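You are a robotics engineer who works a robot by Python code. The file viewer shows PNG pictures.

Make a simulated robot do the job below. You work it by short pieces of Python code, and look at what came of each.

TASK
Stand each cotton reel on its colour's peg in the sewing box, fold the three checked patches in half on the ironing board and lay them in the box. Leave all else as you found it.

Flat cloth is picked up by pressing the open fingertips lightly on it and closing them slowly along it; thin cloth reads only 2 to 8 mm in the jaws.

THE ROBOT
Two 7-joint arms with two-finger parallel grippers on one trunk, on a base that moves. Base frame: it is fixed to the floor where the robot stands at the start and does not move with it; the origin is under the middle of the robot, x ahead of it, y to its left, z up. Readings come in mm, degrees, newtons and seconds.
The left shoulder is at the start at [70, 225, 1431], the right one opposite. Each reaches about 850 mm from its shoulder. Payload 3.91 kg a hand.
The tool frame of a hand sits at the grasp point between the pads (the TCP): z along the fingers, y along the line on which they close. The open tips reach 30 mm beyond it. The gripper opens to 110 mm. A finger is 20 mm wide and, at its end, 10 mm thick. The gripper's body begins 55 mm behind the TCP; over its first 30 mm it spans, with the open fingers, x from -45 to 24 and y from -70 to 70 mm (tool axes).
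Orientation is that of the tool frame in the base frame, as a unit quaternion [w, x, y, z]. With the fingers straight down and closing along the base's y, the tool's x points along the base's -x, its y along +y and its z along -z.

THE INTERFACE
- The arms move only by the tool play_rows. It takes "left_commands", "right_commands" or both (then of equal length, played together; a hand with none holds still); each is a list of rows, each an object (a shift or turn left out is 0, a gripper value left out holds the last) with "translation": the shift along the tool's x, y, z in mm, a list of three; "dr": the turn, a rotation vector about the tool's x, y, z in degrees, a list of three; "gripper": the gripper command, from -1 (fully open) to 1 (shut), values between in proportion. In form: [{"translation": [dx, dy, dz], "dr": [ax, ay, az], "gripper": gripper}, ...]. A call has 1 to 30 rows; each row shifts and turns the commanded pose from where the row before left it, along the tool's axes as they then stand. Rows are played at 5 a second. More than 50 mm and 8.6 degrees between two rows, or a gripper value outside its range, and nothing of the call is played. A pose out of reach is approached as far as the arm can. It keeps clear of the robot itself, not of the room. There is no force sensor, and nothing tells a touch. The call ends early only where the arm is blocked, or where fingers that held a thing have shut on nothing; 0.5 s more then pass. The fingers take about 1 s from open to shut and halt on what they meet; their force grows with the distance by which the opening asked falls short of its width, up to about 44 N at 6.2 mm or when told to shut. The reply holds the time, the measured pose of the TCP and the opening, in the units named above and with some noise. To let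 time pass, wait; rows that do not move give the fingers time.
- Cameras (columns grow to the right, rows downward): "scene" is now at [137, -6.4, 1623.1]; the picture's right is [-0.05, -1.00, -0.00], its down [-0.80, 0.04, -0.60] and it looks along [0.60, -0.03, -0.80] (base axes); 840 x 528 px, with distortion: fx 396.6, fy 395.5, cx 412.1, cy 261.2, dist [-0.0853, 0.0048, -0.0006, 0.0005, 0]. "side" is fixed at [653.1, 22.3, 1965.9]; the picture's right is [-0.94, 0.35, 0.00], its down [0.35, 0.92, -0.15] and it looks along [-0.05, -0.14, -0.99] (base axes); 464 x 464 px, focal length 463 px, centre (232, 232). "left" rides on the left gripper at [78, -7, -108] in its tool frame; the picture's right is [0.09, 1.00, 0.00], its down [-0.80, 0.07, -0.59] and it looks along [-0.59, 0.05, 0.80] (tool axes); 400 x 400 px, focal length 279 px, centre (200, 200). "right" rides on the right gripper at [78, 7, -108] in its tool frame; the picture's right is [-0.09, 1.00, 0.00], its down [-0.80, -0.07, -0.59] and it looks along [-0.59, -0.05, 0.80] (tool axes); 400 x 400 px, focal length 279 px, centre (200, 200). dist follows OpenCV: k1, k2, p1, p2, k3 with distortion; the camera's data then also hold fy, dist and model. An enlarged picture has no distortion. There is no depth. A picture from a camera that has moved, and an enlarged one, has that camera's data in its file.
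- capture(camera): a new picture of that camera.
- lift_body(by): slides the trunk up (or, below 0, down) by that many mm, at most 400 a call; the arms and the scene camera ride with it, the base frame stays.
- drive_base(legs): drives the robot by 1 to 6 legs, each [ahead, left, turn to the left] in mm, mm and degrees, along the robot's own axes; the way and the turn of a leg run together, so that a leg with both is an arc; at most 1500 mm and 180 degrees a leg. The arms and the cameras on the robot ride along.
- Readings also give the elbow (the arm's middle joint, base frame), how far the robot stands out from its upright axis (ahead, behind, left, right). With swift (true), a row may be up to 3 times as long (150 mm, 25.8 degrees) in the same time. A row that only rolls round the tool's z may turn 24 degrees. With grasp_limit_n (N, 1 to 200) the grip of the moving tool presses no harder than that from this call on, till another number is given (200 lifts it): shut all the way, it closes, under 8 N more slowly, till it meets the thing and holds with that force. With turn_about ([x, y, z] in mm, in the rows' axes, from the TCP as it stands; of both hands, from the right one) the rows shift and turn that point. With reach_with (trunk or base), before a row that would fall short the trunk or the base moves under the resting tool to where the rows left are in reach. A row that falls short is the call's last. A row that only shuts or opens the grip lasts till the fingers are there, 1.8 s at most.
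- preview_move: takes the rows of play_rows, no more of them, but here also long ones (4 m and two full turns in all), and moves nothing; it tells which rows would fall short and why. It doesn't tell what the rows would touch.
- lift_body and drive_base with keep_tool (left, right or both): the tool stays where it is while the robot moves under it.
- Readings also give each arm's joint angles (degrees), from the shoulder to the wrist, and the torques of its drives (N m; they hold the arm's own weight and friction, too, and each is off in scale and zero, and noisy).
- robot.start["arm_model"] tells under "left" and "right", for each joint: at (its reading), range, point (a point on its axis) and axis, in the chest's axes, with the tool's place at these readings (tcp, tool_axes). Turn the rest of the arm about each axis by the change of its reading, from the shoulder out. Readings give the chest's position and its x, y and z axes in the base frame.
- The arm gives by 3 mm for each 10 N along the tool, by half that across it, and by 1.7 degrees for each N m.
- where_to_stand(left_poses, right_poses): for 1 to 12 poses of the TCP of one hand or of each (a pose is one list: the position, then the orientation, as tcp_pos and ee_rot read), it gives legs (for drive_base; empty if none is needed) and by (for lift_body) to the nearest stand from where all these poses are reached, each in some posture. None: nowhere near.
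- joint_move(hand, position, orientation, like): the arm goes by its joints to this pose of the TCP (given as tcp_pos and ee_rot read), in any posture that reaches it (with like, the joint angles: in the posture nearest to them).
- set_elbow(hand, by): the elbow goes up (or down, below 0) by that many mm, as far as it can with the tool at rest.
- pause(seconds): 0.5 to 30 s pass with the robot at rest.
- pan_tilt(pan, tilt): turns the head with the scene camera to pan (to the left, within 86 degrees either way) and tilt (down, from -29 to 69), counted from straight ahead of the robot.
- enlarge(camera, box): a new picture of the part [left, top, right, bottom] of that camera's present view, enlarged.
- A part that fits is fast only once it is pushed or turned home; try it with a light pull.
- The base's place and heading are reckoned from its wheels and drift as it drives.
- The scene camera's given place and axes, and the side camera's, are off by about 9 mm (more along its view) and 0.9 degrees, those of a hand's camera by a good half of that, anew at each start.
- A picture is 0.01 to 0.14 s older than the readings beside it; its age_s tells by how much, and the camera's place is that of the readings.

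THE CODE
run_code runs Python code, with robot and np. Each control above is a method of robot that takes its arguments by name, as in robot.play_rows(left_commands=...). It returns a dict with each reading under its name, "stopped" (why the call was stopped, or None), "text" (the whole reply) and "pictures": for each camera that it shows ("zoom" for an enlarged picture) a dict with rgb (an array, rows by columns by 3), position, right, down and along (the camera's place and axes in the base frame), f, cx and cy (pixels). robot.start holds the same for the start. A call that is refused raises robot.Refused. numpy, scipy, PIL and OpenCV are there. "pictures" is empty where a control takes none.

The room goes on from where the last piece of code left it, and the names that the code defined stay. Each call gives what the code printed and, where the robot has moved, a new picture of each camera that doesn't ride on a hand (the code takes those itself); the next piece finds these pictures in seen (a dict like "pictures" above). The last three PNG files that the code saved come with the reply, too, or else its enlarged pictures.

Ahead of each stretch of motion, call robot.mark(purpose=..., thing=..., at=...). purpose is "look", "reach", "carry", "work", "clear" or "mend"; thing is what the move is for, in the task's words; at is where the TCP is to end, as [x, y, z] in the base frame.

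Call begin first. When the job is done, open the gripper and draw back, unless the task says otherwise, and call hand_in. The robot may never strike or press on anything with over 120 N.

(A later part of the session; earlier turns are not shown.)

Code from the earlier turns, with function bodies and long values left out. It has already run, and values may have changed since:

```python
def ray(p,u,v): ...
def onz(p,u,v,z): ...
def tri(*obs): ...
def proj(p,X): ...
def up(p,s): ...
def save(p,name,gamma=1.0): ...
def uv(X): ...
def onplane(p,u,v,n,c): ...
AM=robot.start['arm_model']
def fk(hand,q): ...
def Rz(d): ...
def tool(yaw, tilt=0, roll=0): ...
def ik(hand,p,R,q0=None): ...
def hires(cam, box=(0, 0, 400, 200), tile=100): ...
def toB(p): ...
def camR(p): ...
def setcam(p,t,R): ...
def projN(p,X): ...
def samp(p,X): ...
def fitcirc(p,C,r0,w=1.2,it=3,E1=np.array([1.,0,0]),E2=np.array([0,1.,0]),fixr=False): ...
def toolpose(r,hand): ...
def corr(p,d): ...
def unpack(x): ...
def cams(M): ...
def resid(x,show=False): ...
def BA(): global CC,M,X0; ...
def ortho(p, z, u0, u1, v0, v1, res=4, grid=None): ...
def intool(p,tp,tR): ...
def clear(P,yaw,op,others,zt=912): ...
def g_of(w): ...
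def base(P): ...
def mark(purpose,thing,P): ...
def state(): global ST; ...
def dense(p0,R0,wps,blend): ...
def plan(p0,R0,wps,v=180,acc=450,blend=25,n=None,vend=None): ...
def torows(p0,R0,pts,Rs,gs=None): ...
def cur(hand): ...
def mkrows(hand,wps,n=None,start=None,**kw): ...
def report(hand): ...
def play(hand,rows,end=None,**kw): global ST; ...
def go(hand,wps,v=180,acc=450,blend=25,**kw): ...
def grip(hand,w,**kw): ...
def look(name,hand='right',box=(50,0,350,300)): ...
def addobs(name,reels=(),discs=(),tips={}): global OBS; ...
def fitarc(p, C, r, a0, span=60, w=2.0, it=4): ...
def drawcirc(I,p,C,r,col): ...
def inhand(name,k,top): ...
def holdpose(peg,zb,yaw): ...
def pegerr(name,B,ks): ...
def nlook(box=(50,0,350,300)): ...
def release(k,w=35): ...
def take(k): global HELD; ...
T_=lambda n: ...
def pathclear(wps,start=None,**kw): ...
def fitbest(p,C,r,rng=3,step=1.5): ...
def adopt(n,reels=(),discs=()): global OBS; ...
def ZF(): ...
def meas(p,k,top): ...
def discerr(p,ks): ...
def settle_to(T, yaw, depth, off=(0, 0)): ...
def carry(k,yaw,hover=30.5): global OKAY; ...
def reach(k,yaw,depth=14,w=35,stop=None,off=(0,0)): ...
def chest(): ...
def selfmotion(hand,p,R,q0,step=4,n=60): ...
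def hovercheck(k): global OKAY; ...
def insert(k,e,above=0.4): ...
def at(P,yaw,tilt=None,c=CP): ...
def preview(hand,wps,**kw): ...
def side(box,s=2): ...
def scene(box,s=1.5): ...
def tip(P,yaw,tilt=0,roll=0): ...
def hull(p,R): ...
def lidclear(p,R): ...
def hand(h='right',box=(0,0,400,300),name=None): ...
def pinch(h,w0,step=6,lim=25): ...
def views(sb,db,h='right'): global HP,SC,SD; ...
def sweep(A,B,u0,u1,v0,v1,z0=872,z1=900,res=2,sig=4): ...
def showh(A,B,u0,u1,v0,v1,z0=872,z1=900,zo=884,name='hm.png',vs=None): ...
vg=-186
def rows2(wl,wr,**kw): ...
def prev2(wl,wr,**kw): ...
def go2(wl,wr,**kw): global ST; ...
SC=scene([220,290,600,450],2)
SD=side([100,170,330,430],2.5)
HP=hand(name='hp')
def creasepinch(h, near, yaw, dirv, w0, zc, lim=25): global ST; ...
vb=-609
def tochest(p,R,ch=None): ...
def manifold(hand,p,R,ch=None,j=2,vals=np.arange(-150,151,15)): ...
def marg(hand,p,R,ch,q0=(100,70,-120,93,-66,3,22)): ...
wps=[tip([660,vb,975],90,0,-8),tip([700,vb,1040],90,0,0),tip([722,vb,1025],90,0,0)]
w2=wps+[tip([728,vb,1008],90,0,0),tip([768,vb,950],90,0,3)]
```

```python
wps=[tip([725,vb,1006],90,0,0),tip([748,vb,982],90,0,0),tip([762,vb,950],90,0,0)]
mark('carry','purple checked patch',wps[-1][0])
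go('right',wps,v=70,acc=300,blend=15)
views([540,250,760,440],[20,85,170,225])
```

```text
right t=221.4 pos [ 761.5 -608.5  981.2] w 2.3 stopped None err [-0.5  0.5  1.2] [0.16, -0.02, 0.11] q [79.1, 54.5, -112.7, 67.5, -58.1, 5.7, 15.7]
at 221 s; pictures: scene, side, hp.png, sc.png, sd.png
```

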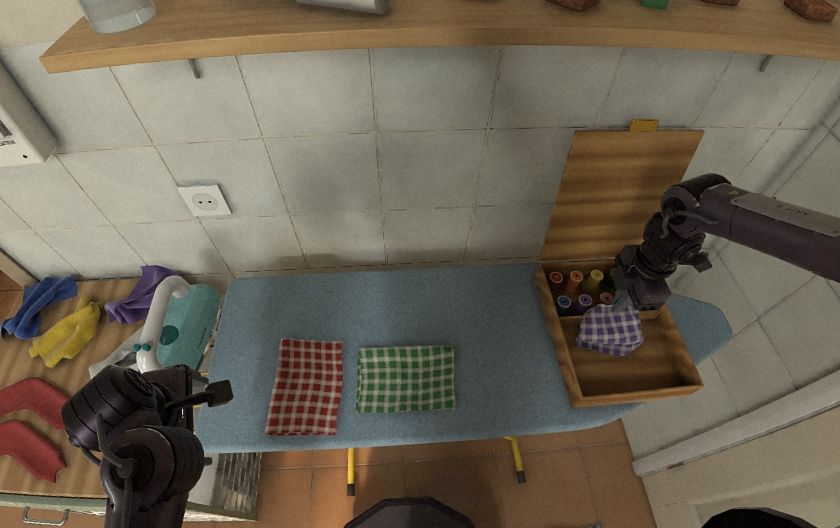

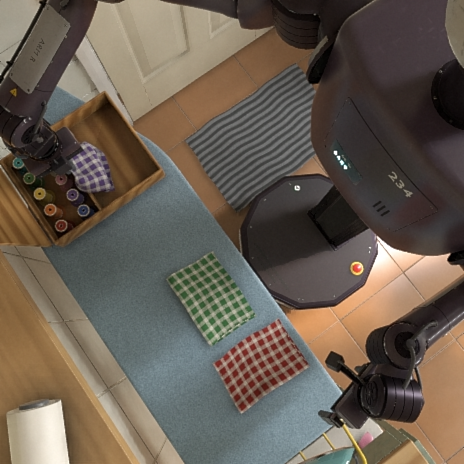

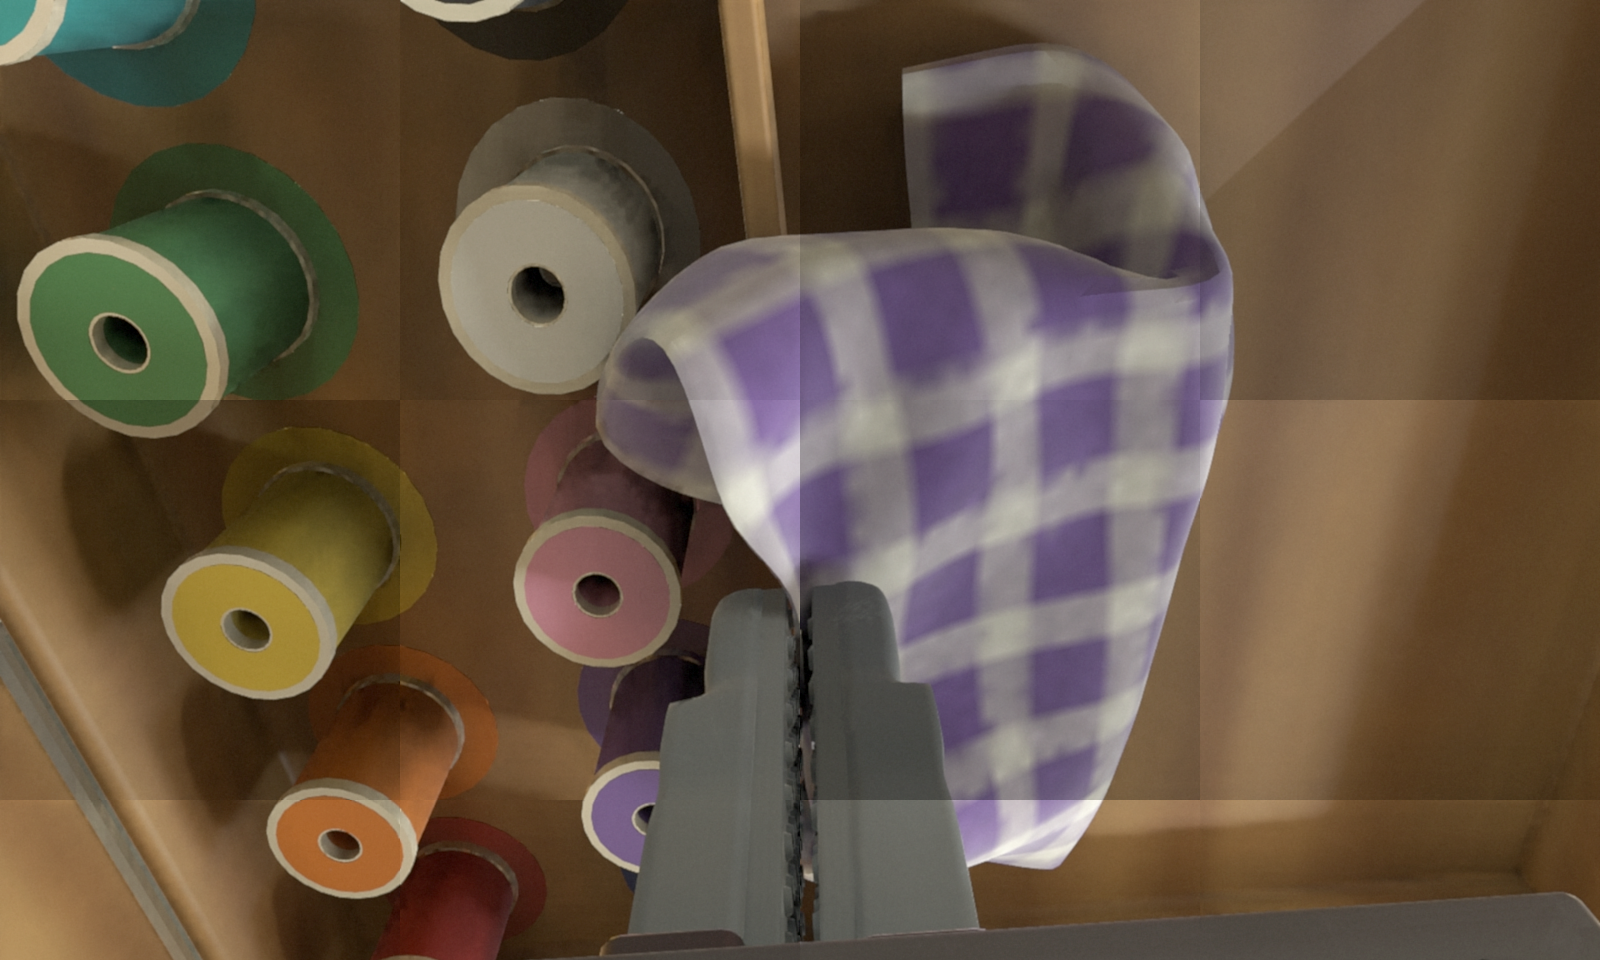

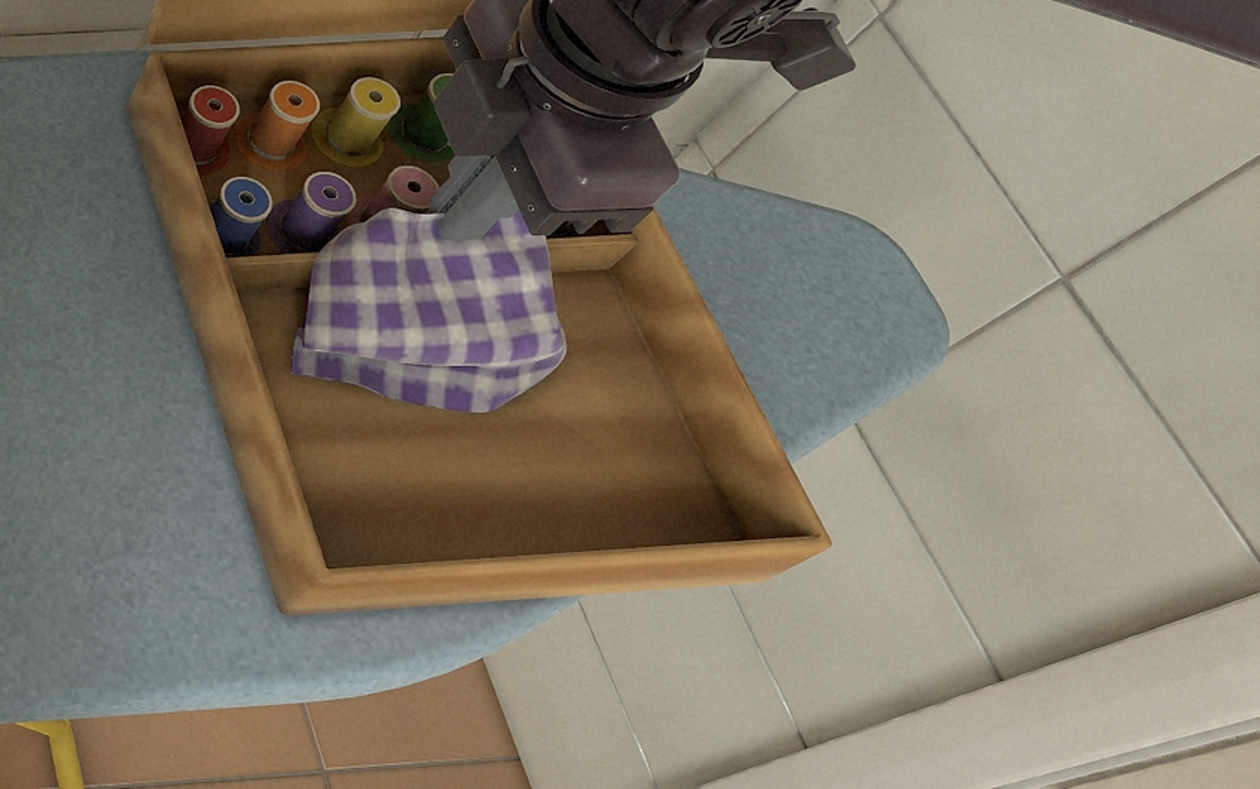

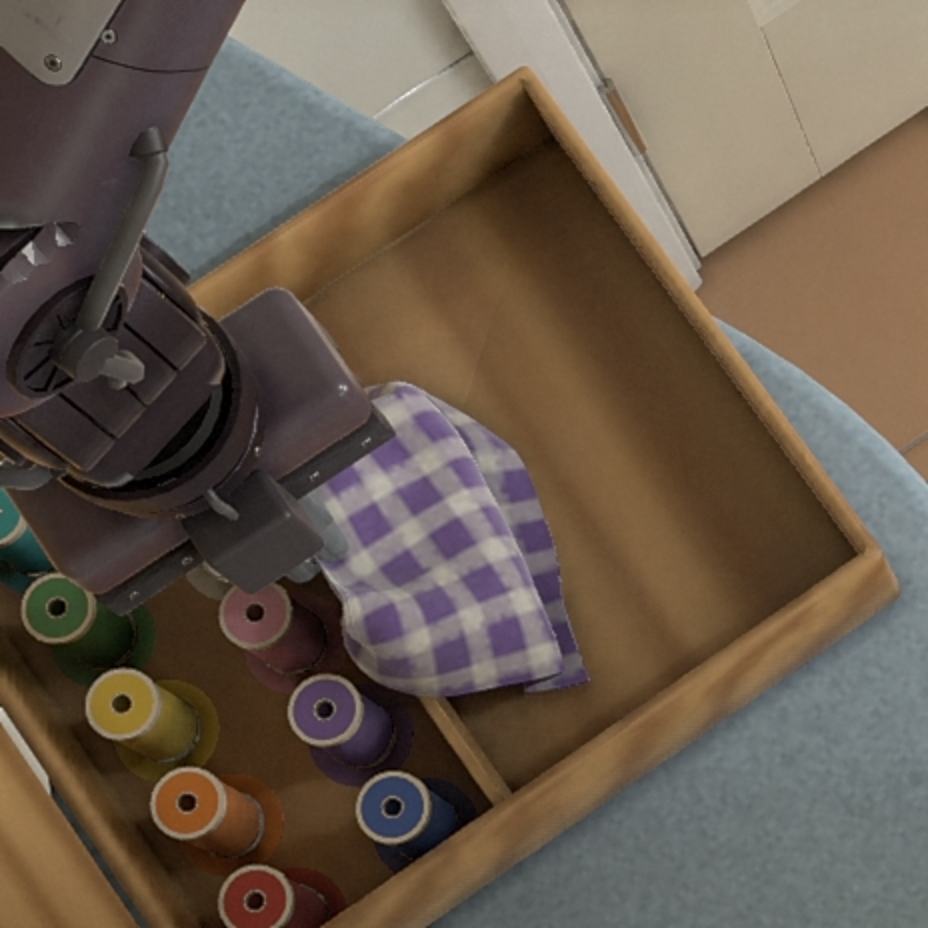

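```python
c0,C0=chest(); print(c0)
def chat(th,z): return (np.array([c0[0],c0[1],z]),Rz(th))
def bestq(h,p,R,ch,seeds):
    out=[]
    for q0 in seeds:
        pc,Rc=tochest(p,R,ch); q,e=ik(h,pc,Rc,q0); lo,hi=np.array(AM[h]['range']).T
        out.append((round(np.min(np.minimum(q-lo,hi-q)))if e<1 else -round(e),np.round(q).astype(int).tolist()))
    return out
SL=[(0,20,0,100,30,-100,50)]; SR=[(80,50,-115,80,-60,0,20),(20,15,10,90,20,-105,-130)]
def pair(u,vc,z,t=0,roll=0,sp=77): return tip([u,vc+sp,z],-90,t,-roll),tip([u,vc-sp,z],90,t,roll)
for th in (-25,-35,-45):
  for z in (1439,1361):
    ch=chat(th,z); print('heading',th,'z',z)
    for name,(L,R) in [('box hi',pair(748,vb,1060,8,-15)),('box end',pair(645,vb,890,8,-20)),('purple',pair(640,-385,880,0,0)),('green',pair(722,vg,880,0,0)),('green up',pair(660,vg,1030,0,0))]:
        print('   %-9s L'%name,bestq('left',*L,ch,SL),' R',bestq('right',*R,ch,SR))
```

```text
[ 264.1 -175.9 1438.2]
heading -25 z 1439
   box hi    L [(6, [43, -17, -35, 55, -31, -84, 3])]  R [(25, [86, 33, -107, 52, -59, 18, -2]), (20, [40, -3, 22, 63, -10, -95, -123])]
   box end   L [(6, [35, -17, -66, 43, -12, -64, 11])]  R [(47, [62, 46, -100, 62, -36, 8, -9]), (22, [21, -1, 34, 62, -33, -73, -116])]
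   purple    L [(24, [3, 1, -26, 85, -29, -86, -10])]  R [(24, [66, 20, -106, 70, -60, -13, 25]), (20, [7, -3, -18, 79, 11, -86, -108])]
   green     L [(25, [-7, 2, 12, 94, -48, -86, -29])]  R [(7, [44, -16, -58, 31, -58, -55, -8]), (5, [24, -18, -38, 50, -10, -79, -64])]
   green up  L [(6, [-20, 3, -2, 129, 6, -109, -68])]  R [(17, [90, -6, -113, 83, -67, 3, 64]), (6, [16, -9, -49, 90, 21, -109, -85])]
heading -25 z 1361
   box hi    L [(3, [42, -20, -32, 64, -10, -96, -19])]  R [(21, [97, 35, -111, 58, -63, 22, 2]), (10, [44, -4, 19, 70, -1, -105, -128])]
   box end   L [(10, [33, -13, -59, 60, -16, -78, 9])]  R [(40, [70, 54, -99, 75, -44, 5, -6]), (15, [23, -8, 40, 77, -35, -88, -117])]
   purple    L [(16, [0, -1, -27, 99, -8, -99, -30])]  R [(20, [79, 23, -111, 84, -64, -7, 36]), (16, [8, 0, -22, 91, 18, -99, -111])]
   green     L [(16, [-11, -2, 7, 110, -5, -99, -66])]  R [(8, [73, -15, -108, 49, -70, -4, 41]), (5, [21, -18, -39, 66, 8, -93, -80])]
   green up  L [(-30, [-19, 0, 0, 138, 0, -115, -65])]  R [(18, [105, -5, -113, 90, -66, 15, 71]), (-19, [15, -14, -41, 98, 0, -115, -72])]
heading -35 z 1439
   box hi    L [(15, [34, -8, -28, 71, -20, -91, -7])]  R [(27, [86, 9, -117, 29, -57, 32, -4]), (16, [49, -7, 14, 47, -17, -88, -114])]
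   box end   L [(18, [30, -5, -60, 57, -9, -70, 11])]  R [(44, [65, 28, -102, 48, -40, 11, -13]), (21, [28, -2, 20, 51, -29, -69, -116])]
   purple    L [(26, [-5, 3, -16, 93, -28, -87, -11])]  R [(23, [66, 5, -107, 57, -61, -10, 18]), (16, [13, -7, -26, 69, 4, -84, -102])]
   green     L [(21, [-13, -2, 26, 99, -52, -85, -29])]  R [(-14, [31, -23, -47, 38, -29, -71, -46]), (-14, [31, -23, -47, 38, -29, -71, -46])]
   green up  L [(8, [-29, 2, 7, 135, 16, -107, -75])]  R [(5, [86, -18, -110, 71, -71, 3, 55]), (7, [18, -16, -55, 81, 22, -106, -90])]
heading -35 z 1361
   box hi    L [(13, [37, -10, -29, 78, -2, -101, -24])]  R [(22, [95, 13, -116, 38, -62, 32, -2]), (13, [51, -10, 13, 56, -6, -99, -122])]
   box end   L [(20, [29, -3, -53, 72, -13, -83, 9])]  R [(37, [73, 37, -100, 64, -47, 8, -9]), (16, [27, -7, 25, 66, -37, -83, -111])]
   purple    L [(16, [-7, 2, -19, 107, -5, -99, -31])]  R [(20, [79, 8, -112, 73, -64, -3, 31]), (17, [14, -6, -30, 82, 16, -97, -111])]
   green     L [(17, [-18, -4, 16, 116, 5, -98, -76])]  R [(-10, [25, -23, -41, 56, -24, -88, -55]), (-10, [25, -23, -41, 56, -24, -88, -55])]
   green up  L [(-22, [-25, -6, 13, 144, 0, -115, -69])]  R [(6, [102, -17, -110, 79, -69, 16, 62]), (-8, [18, -21, -47, 89, 0, -115, -74])]
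heading -45 z 1439
   box hi    L [(20, [27, 0, -21, 83, -14, -95, -12])]  R [(-7, [83, -12, -147, 14, -33, 55, 19]), (10, [65, -13, 9, 17, -8, -75, -121])]
   box end   L [(28, [24, 5, -53, 69, -6, -74, 10])]  R [(23, [66, 5, -113, 25, -39, 24, -13]), (18, [39, -5, 8, 33, -25, -62, -117])]
   purple    L [(26, [-14, 3, -5, 100, -28, -86, -11])]  R [(12, [61, -11, -102, 39, -64, -13, 4]), (10, [21, -13, -33, 57, -8, -81, -92])]
   green     L [(17, [-17, -6, 41, 103, -58, -83, -27])]  R [(-52, [26, -23, -56, 45, -28, -70, -49]), (-52, [26, -23, -56, 45, -28, -70, -49])]
   green up  L [(5, [-37, 1, 13, 139, 33, -105, -88])]  R [(-16, [69, -23, -91, 60, -84, -20, 37]), (-7, [17, -23, -59, 75, 16, -103, -89])]
heading -45 z 1361
   box hi    L [(9, [31, -2, -22, 89, -2, -106, -23])]  R [(1, [94, -10, -146, 22, -37, 59, 20]), (10, [65, -13, 10, 29, -27, -87, -102])]
   box end   L [(29, [23, 6, -47, 82, -11, -86, 9])]  R [(35, [74, 18, -103, 47, -49, 13, -13]), (15, [35, -8, 12, 52, -37, -77, -106])]
   purple    L [(16, [-15, 2, -10, 114, -2, -99, -33])]  R [(17, [77, -6, -111, 59, -66, -1, 22]), (10, [19, -13, -35, 72, 8, -94, -106])]
   green     L [(16, [-23, -7, 24, 120, 23, -97, -93])]  R [(-48, [22, -23, -52, 60, -22, -84, -57]), (-48, [22, -23, -52, 60, -22, -84, -57])]
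   green up  L [(-29, [-25, -14, 27, 144, 1, -115, -76])]  R [(-16, [87, -23, -94, 69, -84, -2, 47]), (-13, [26, -23, -64, 82, 33, -115, -99])]
at 221 s; pictures: none, as the robot has not moved
```

```python
wps=[tip([735,vb,1030],90,0,0),tip([740,vb+20,1080],90,0,0),tip([800,-400,1080],90,0,0),tip([815,-385,1015],90,0,0),tip([805,-385,992],90,0,-3),tip([755,-385,965],90,0,-10),tip([700,-385,925],90,0,-18),tip([655,-385,893],90,0,-25)]
print(pathclear(wps))
if preview('right',wps):
    mark('mend','purple checked patch',wps[-1][0])
    go('right',wps[:4],v=200,acc=400,blend=30)
    go('right',wps[4:],v=100,acc=300,blend=20)
views([420,280,600,450],[75,160,225,310])
```

```text
53.3
  preview: every row is in reach
right t=224.8 pos [ 814.4 -384.7 1046.5] w 2.3 stopped None err [-0.6  0.3  1.5] [0.16, -0.02, -0.05] q [88.3, 31.1, -112.9, 73.5, -66.5, 5.1, 43.6]
right t=228.1 pos [ 641.4 -384.7  921.8] w 2.3 stopped None err [-0.9  0.3  1.6] [-0.1, 0.15, -0.22] q [66.6, 52.3, -124.7, 109.6, -17.6, -46.3, 33.7]
at 228 s; pictures: scene, side, hp.png, sc.png, sd.png
```

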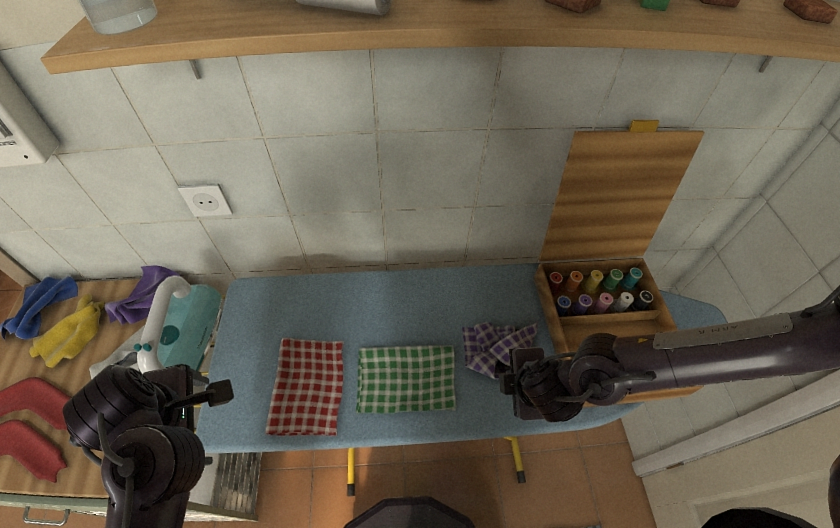

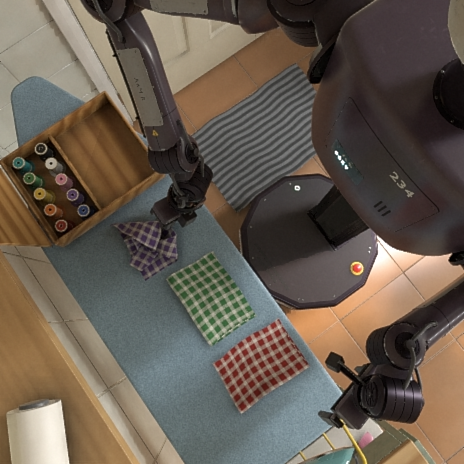

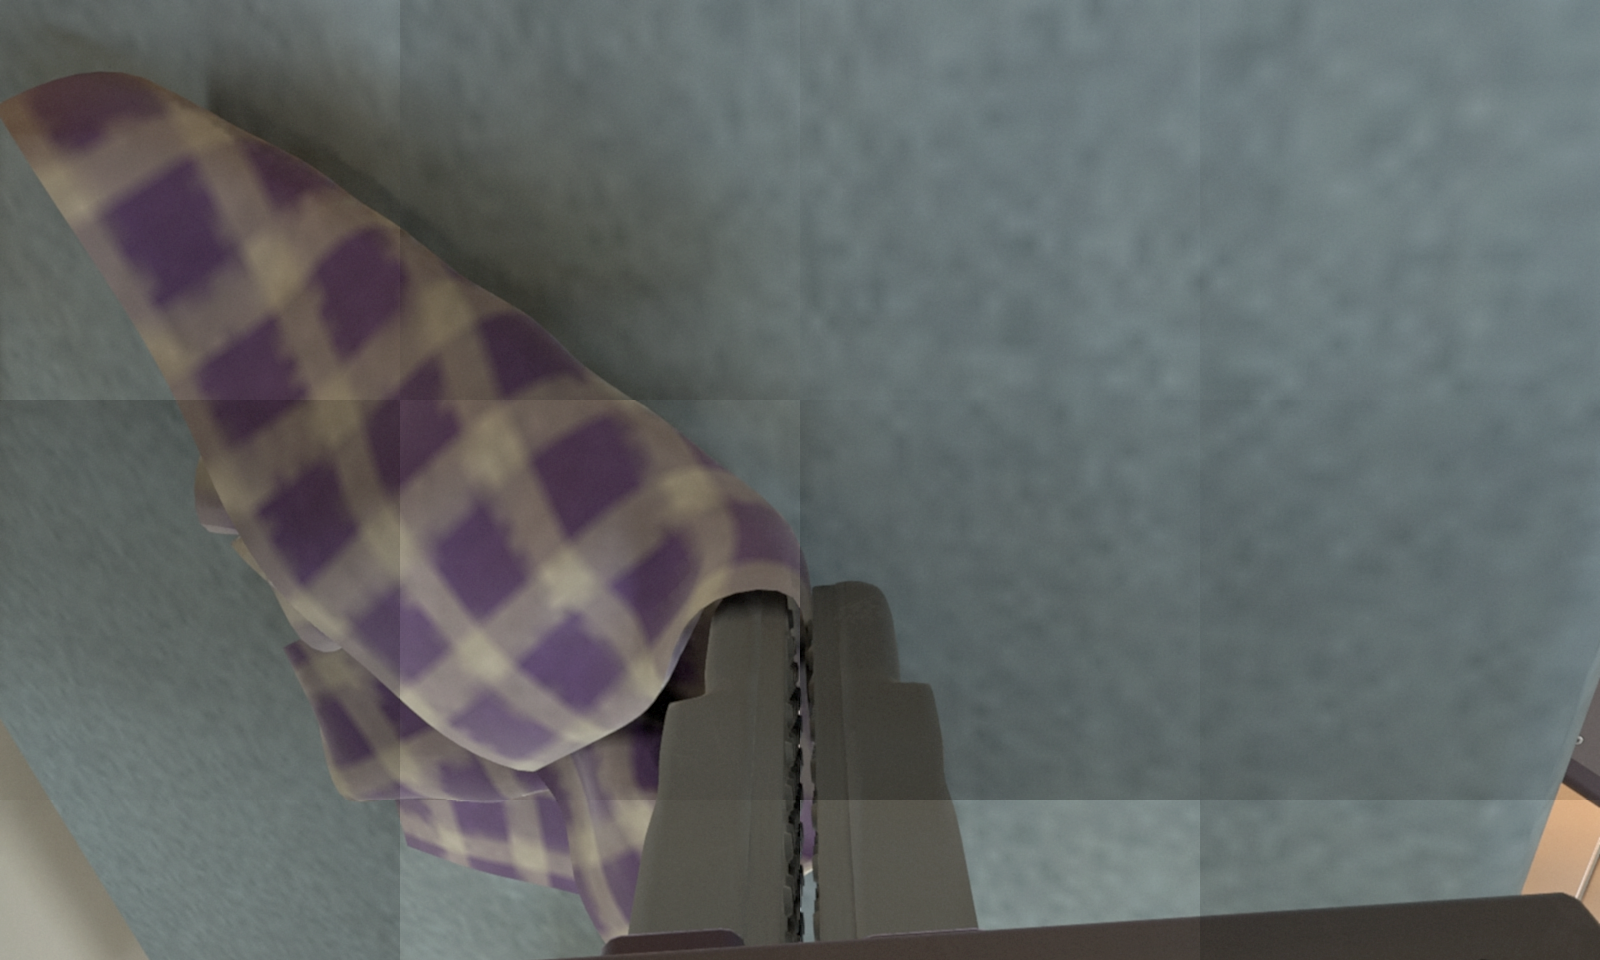

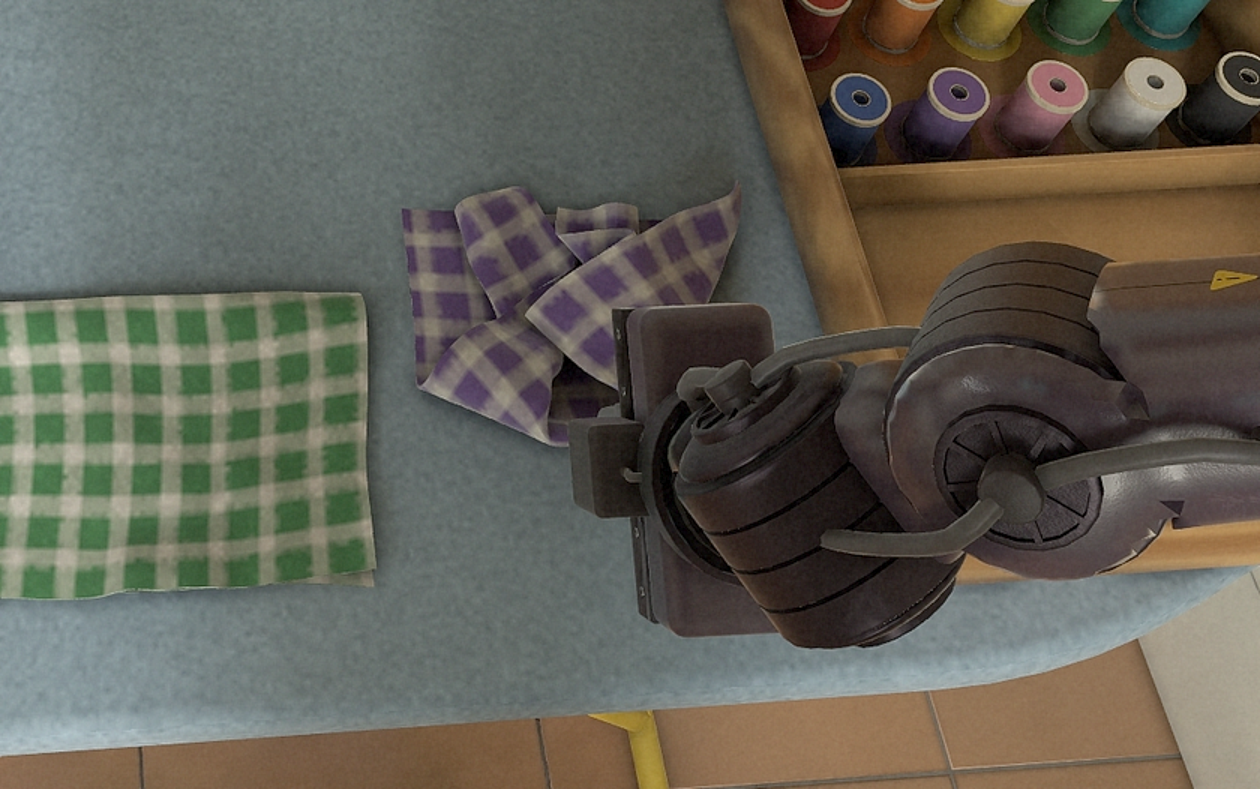

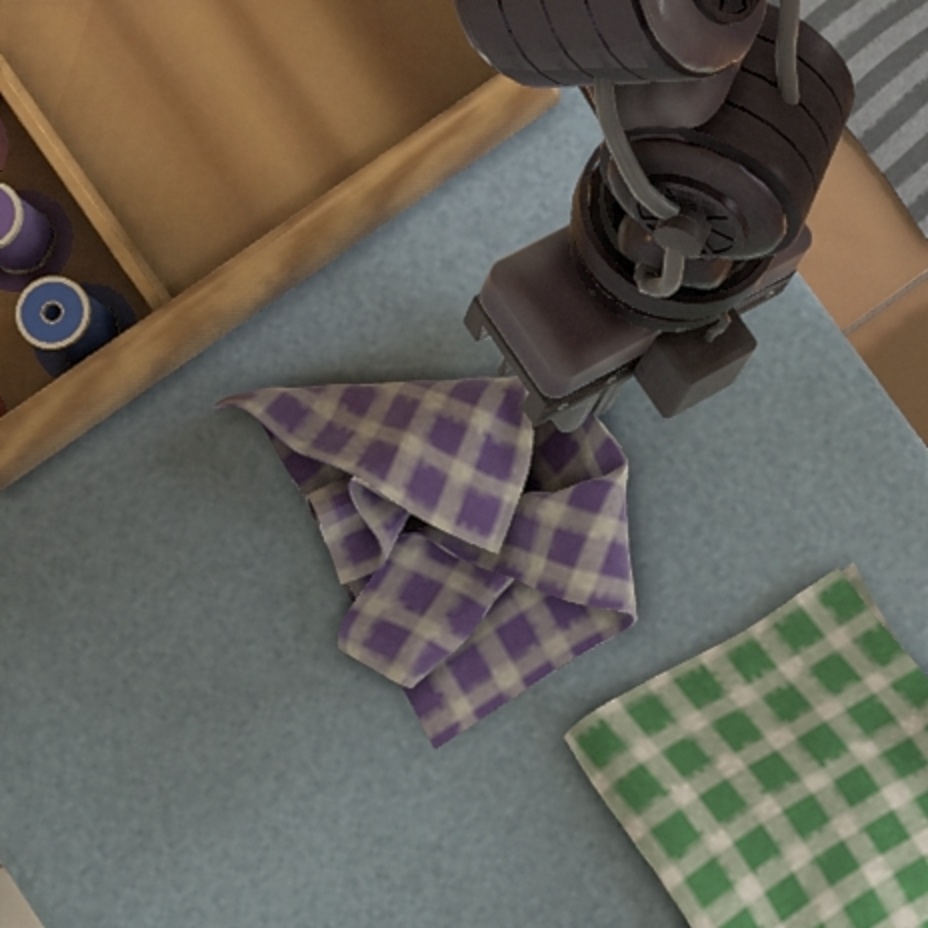

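```python
wps=[tip([650,-385,885],90,0,-30)]
w2=[tip([645,-385,925],90,0,-20)+(16,),tip([645,-385,975],45,0,-8)+(16,),tip([650,-385,985],0,0,0)+(2,)]
if preview('right',wps+w2):
    mark('mend','purple checked patch',w2[-1][0])
    go('right',wps,v=60)
    grip('right',16)
    go('right',w2,v=160)
views([420,280,600,450],[75,160,225,310])
```

```text
preview: every row is in reach
right t=229.6 pos [ 635. -385.  913.] w 2.3 stopped None err [0. 0. 2.] [0.01, 0.18, -0.21] q [62.3, 52.9, -127.0, 109.3, -2.1, -50.0, 22.9]
right t=230.5 pos [ 637.6 -385.3  914.2] w 15.6 stopped None err [ 2.6 -0.3  3.2] [-0.06, -0.5, -0.28] q [62.4, 52.9, -127.4, 109.3, -0.8, -50.4, 22.2]
right t=234.8 pos [ 649.7 -384.6 1016.3] w 0.0 stopped None err [-0.3  0.4  1.3] [0.11, -0.01, -0.07] q [66.7, 52.3, -92.7, 108.5, -73.7, -20.1, 143.6]
at 235 s; pictures: scene, side, hp.png, sc.png, sd.png
```

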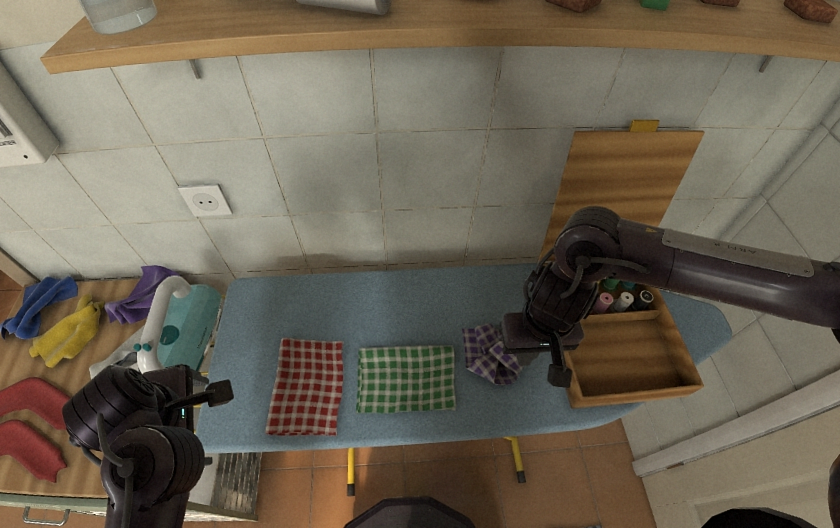

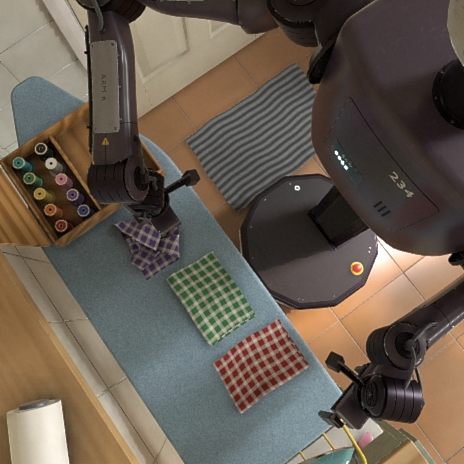

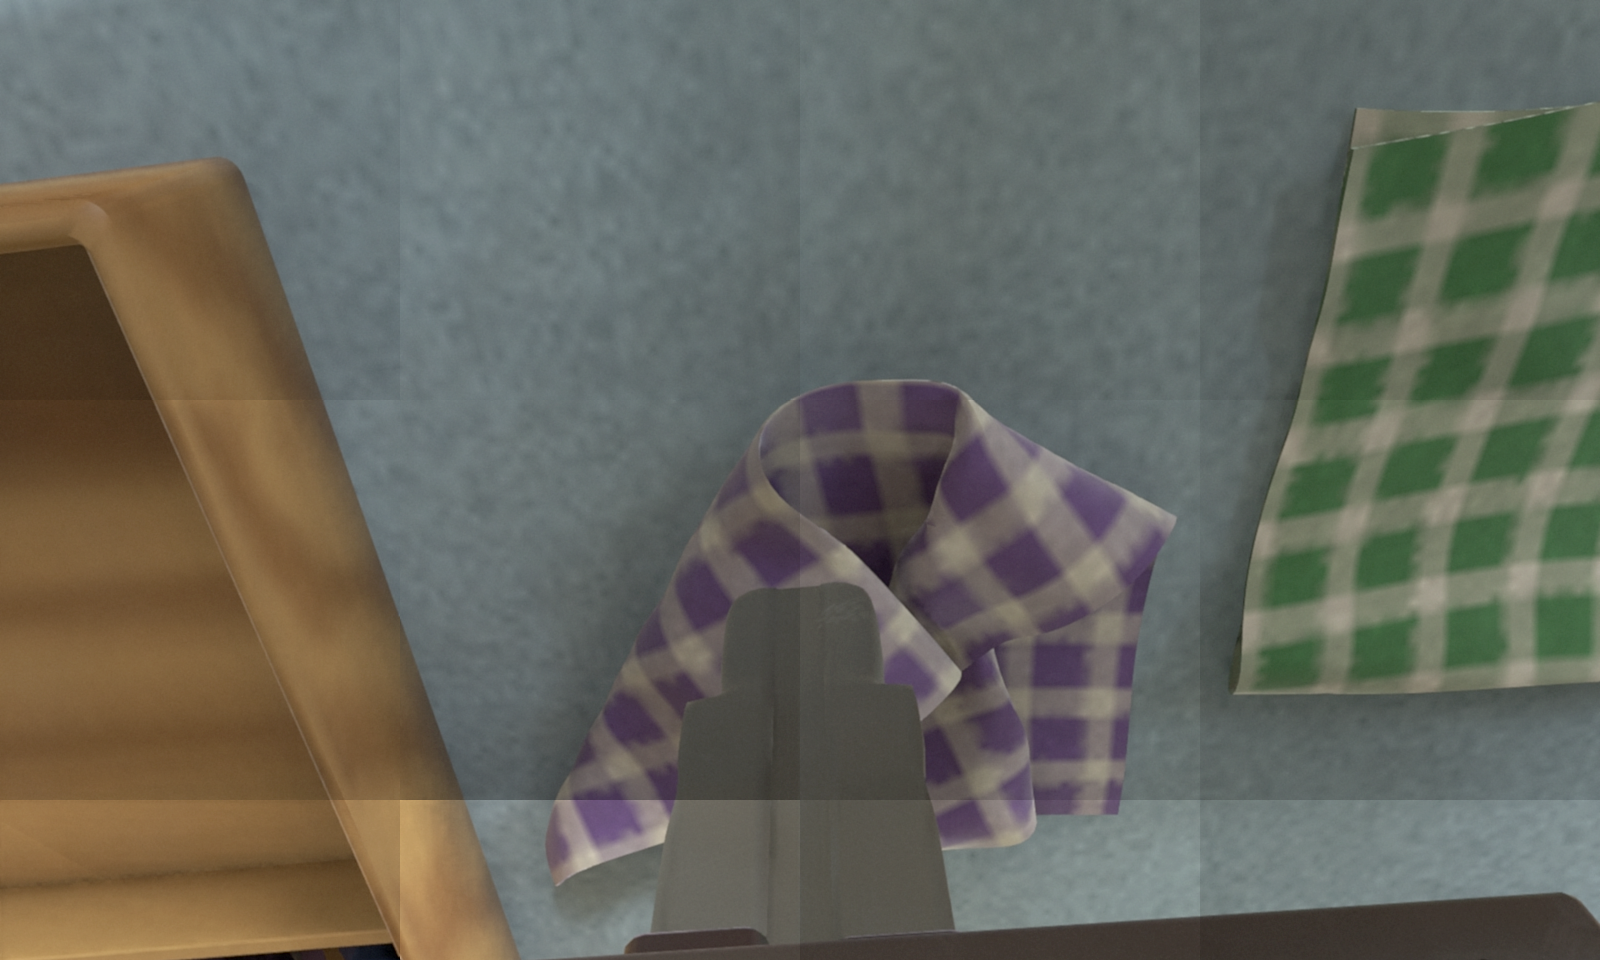

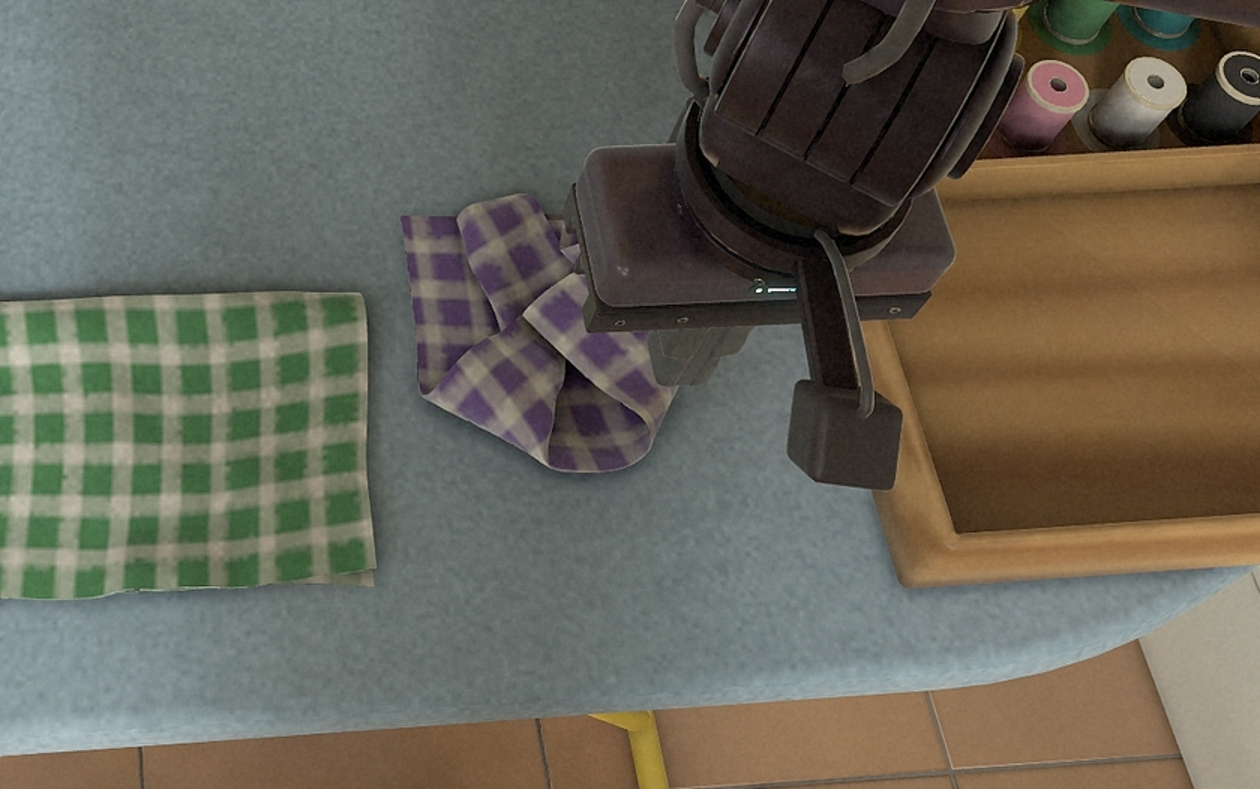

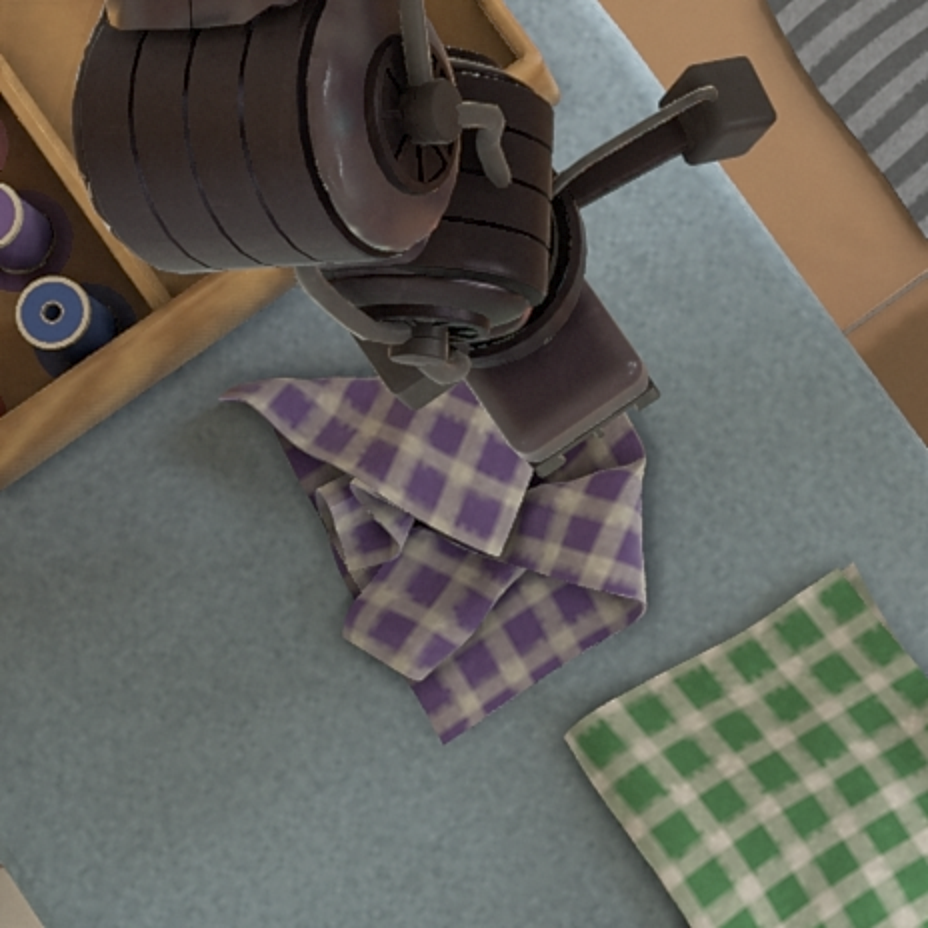

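```python
showh(SC,HP,620,780,-480,-290,872,925,886)
print('right tip',tri((HP,960,676),(SC,525,314),(SD,500,556)))
print('left shoulder',tri((HP,1175,518),(SC,424,397),(SD,645,610)))
print('left root',tri((HP,962,392),(SC,549,465)))
for q in [(880,380),(762,450),(955,430),(890,580),(860,440)]: print(q,onz(HP,*q,884),onz(HP,*q,895))
```

```text
630   638   646   654   662   670   678   686   694   702   710   718   726   734   742   750   758   766   774
 -315 877.5 878.0 877.5 877.5 891.5 891.5 902.5 905.0     -     - 880.0 878.5 878.5 879.5 880.0 880.0 879.5 879.0 878.0
 -335 877.5 877.0     - 890.5 900.0 901.5 902.5 901.5 897.5     -     -     -     - 888.5 887.0 887.5 887.0 892.5 891.5
 -355 877.0     - 893.0 893.5 894.0 895.0 897.0 896.5 896.5 894.5 895.5     -     - 887.0 888.5 891.5 890.5     -     -
 -375 877.0     - 890.0 884.5 880.5 902.5 901.0 901.0     -     -     -     -     -     -     -     -     -     -     -
 -395 878.0     - 895.0 906.0 905.0 902.0 895.5     -     -     -     -     -     -     -     -     -     -     - 921.5
 -415 878.5 878.5 877.5 877.0     - 887.5     -     -     -     -     -     -     -     -     -     -     -     - 916.5
 -435 877.5 879.0 878.5 878.0 876.0 875.5 875.5     -     -     -     -     -     -     -     -     -     -     -     -
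 -455 873.5     -     -     -     -     -     - 877.0 880.5     -     -     -     -     -     -     -     -     -     -
right tip (array([ 710.4, -351.3,  894.6]), [0.36253275056842965, 0.4881803099296273, 0.843414488872055])
left shoulder (array([ 676.9, -302.7,  889.6]), [0.04077303796179738, 0.19019108206713242, 0.15403230962293565])
left root (array([ 643.4, -350.8,  893.6]), [0.0549336959510129, 0.05493369595089168])
(880, 380) [ 642.3 -367.   884. ] [ 639.1 -367.6  895. ]
(762, 450) [ 655.  -393.8  884. ] [ 651.2 -393.1  895. ]
(955, 430) [ 654.5 -351.2  884. ] [ 650.7 -352.4  895. ]
(890, 580) [ 688.9 -366.9  884. ] [ 683.6 -367.4  895. ]
(860, 440) [ 654.7 -372.   884. ] [ 651.  -372.3  895. ]
at 235 s; pictures: hm.png
```

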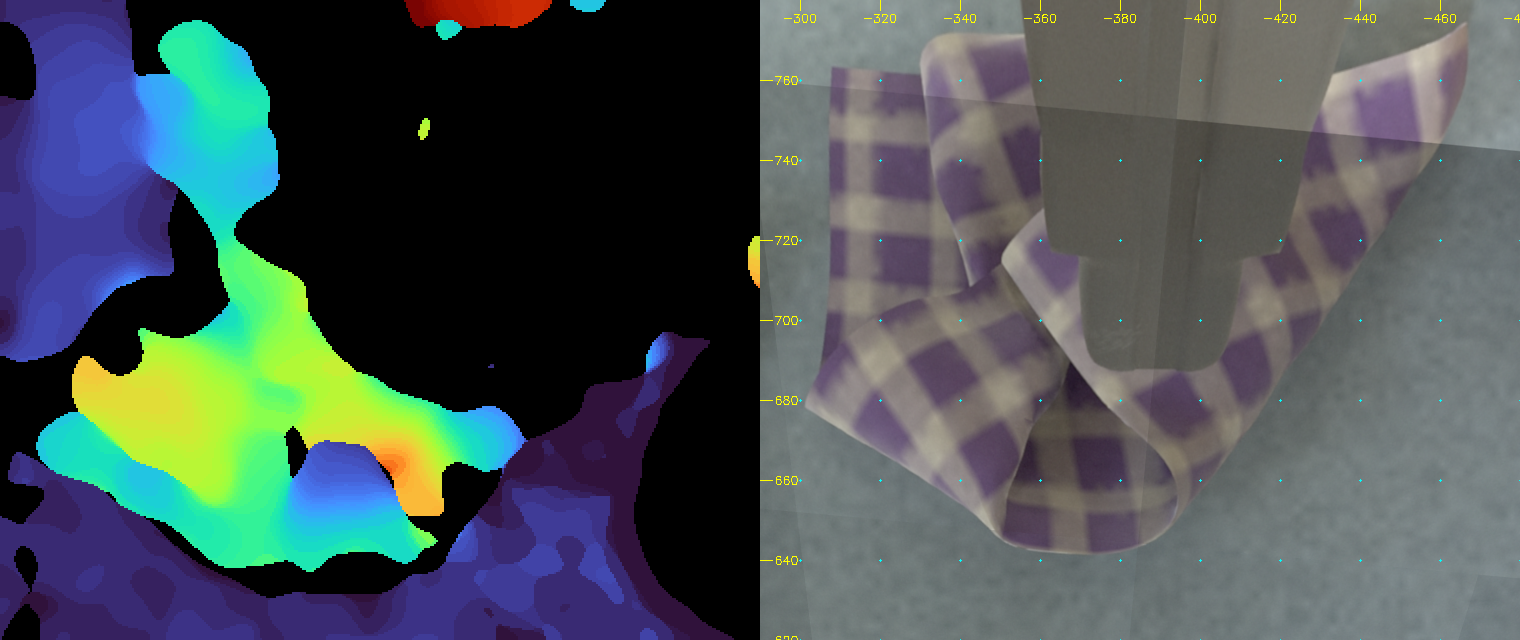

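```python
wps=[tip([650,-372,930],0,0,0),tip([654,-372,883.5],0,0,0)]
if preview('right',wps):
    mark('mend','purple checked patch',wps[-1][0])
    go('right',wps,v=120)
    p0,R0=cur('right'); ws=np.linspace(14,110,8); pts=[tip([654,-372-10*w/110,883.5],0)[0] for w in ws]
    play('right',torows(p0,R0,pts,[R0]*len(pts),[g_of(w) for w in ws]),(pts[-1],R0))
views([420,280,600,450],[75,160,225,310])
```

```text
preview: every row is in reach
right t=236.4 pos [ 653.3 -371.6  914.7] w 0.0 stopped None err [-0.7  0.4  1.2] [0.01, 0.11, 0.06] q [58.2, 43.7, -98.3, 92.9, -59.5, -23.9, 134.1]
right t=238.3 pos [ 653.1 -381.   915.1] w 109.8 stopped None err [-0.9  1.   1.6] [0.11, -0.01, -0.07] q [58.1, 45.2, -98.1, 93.2, -59.0, -23.5, 132.9]
at 238 s; pictures: scene, side, hp.png, sc.png, sd.png
```

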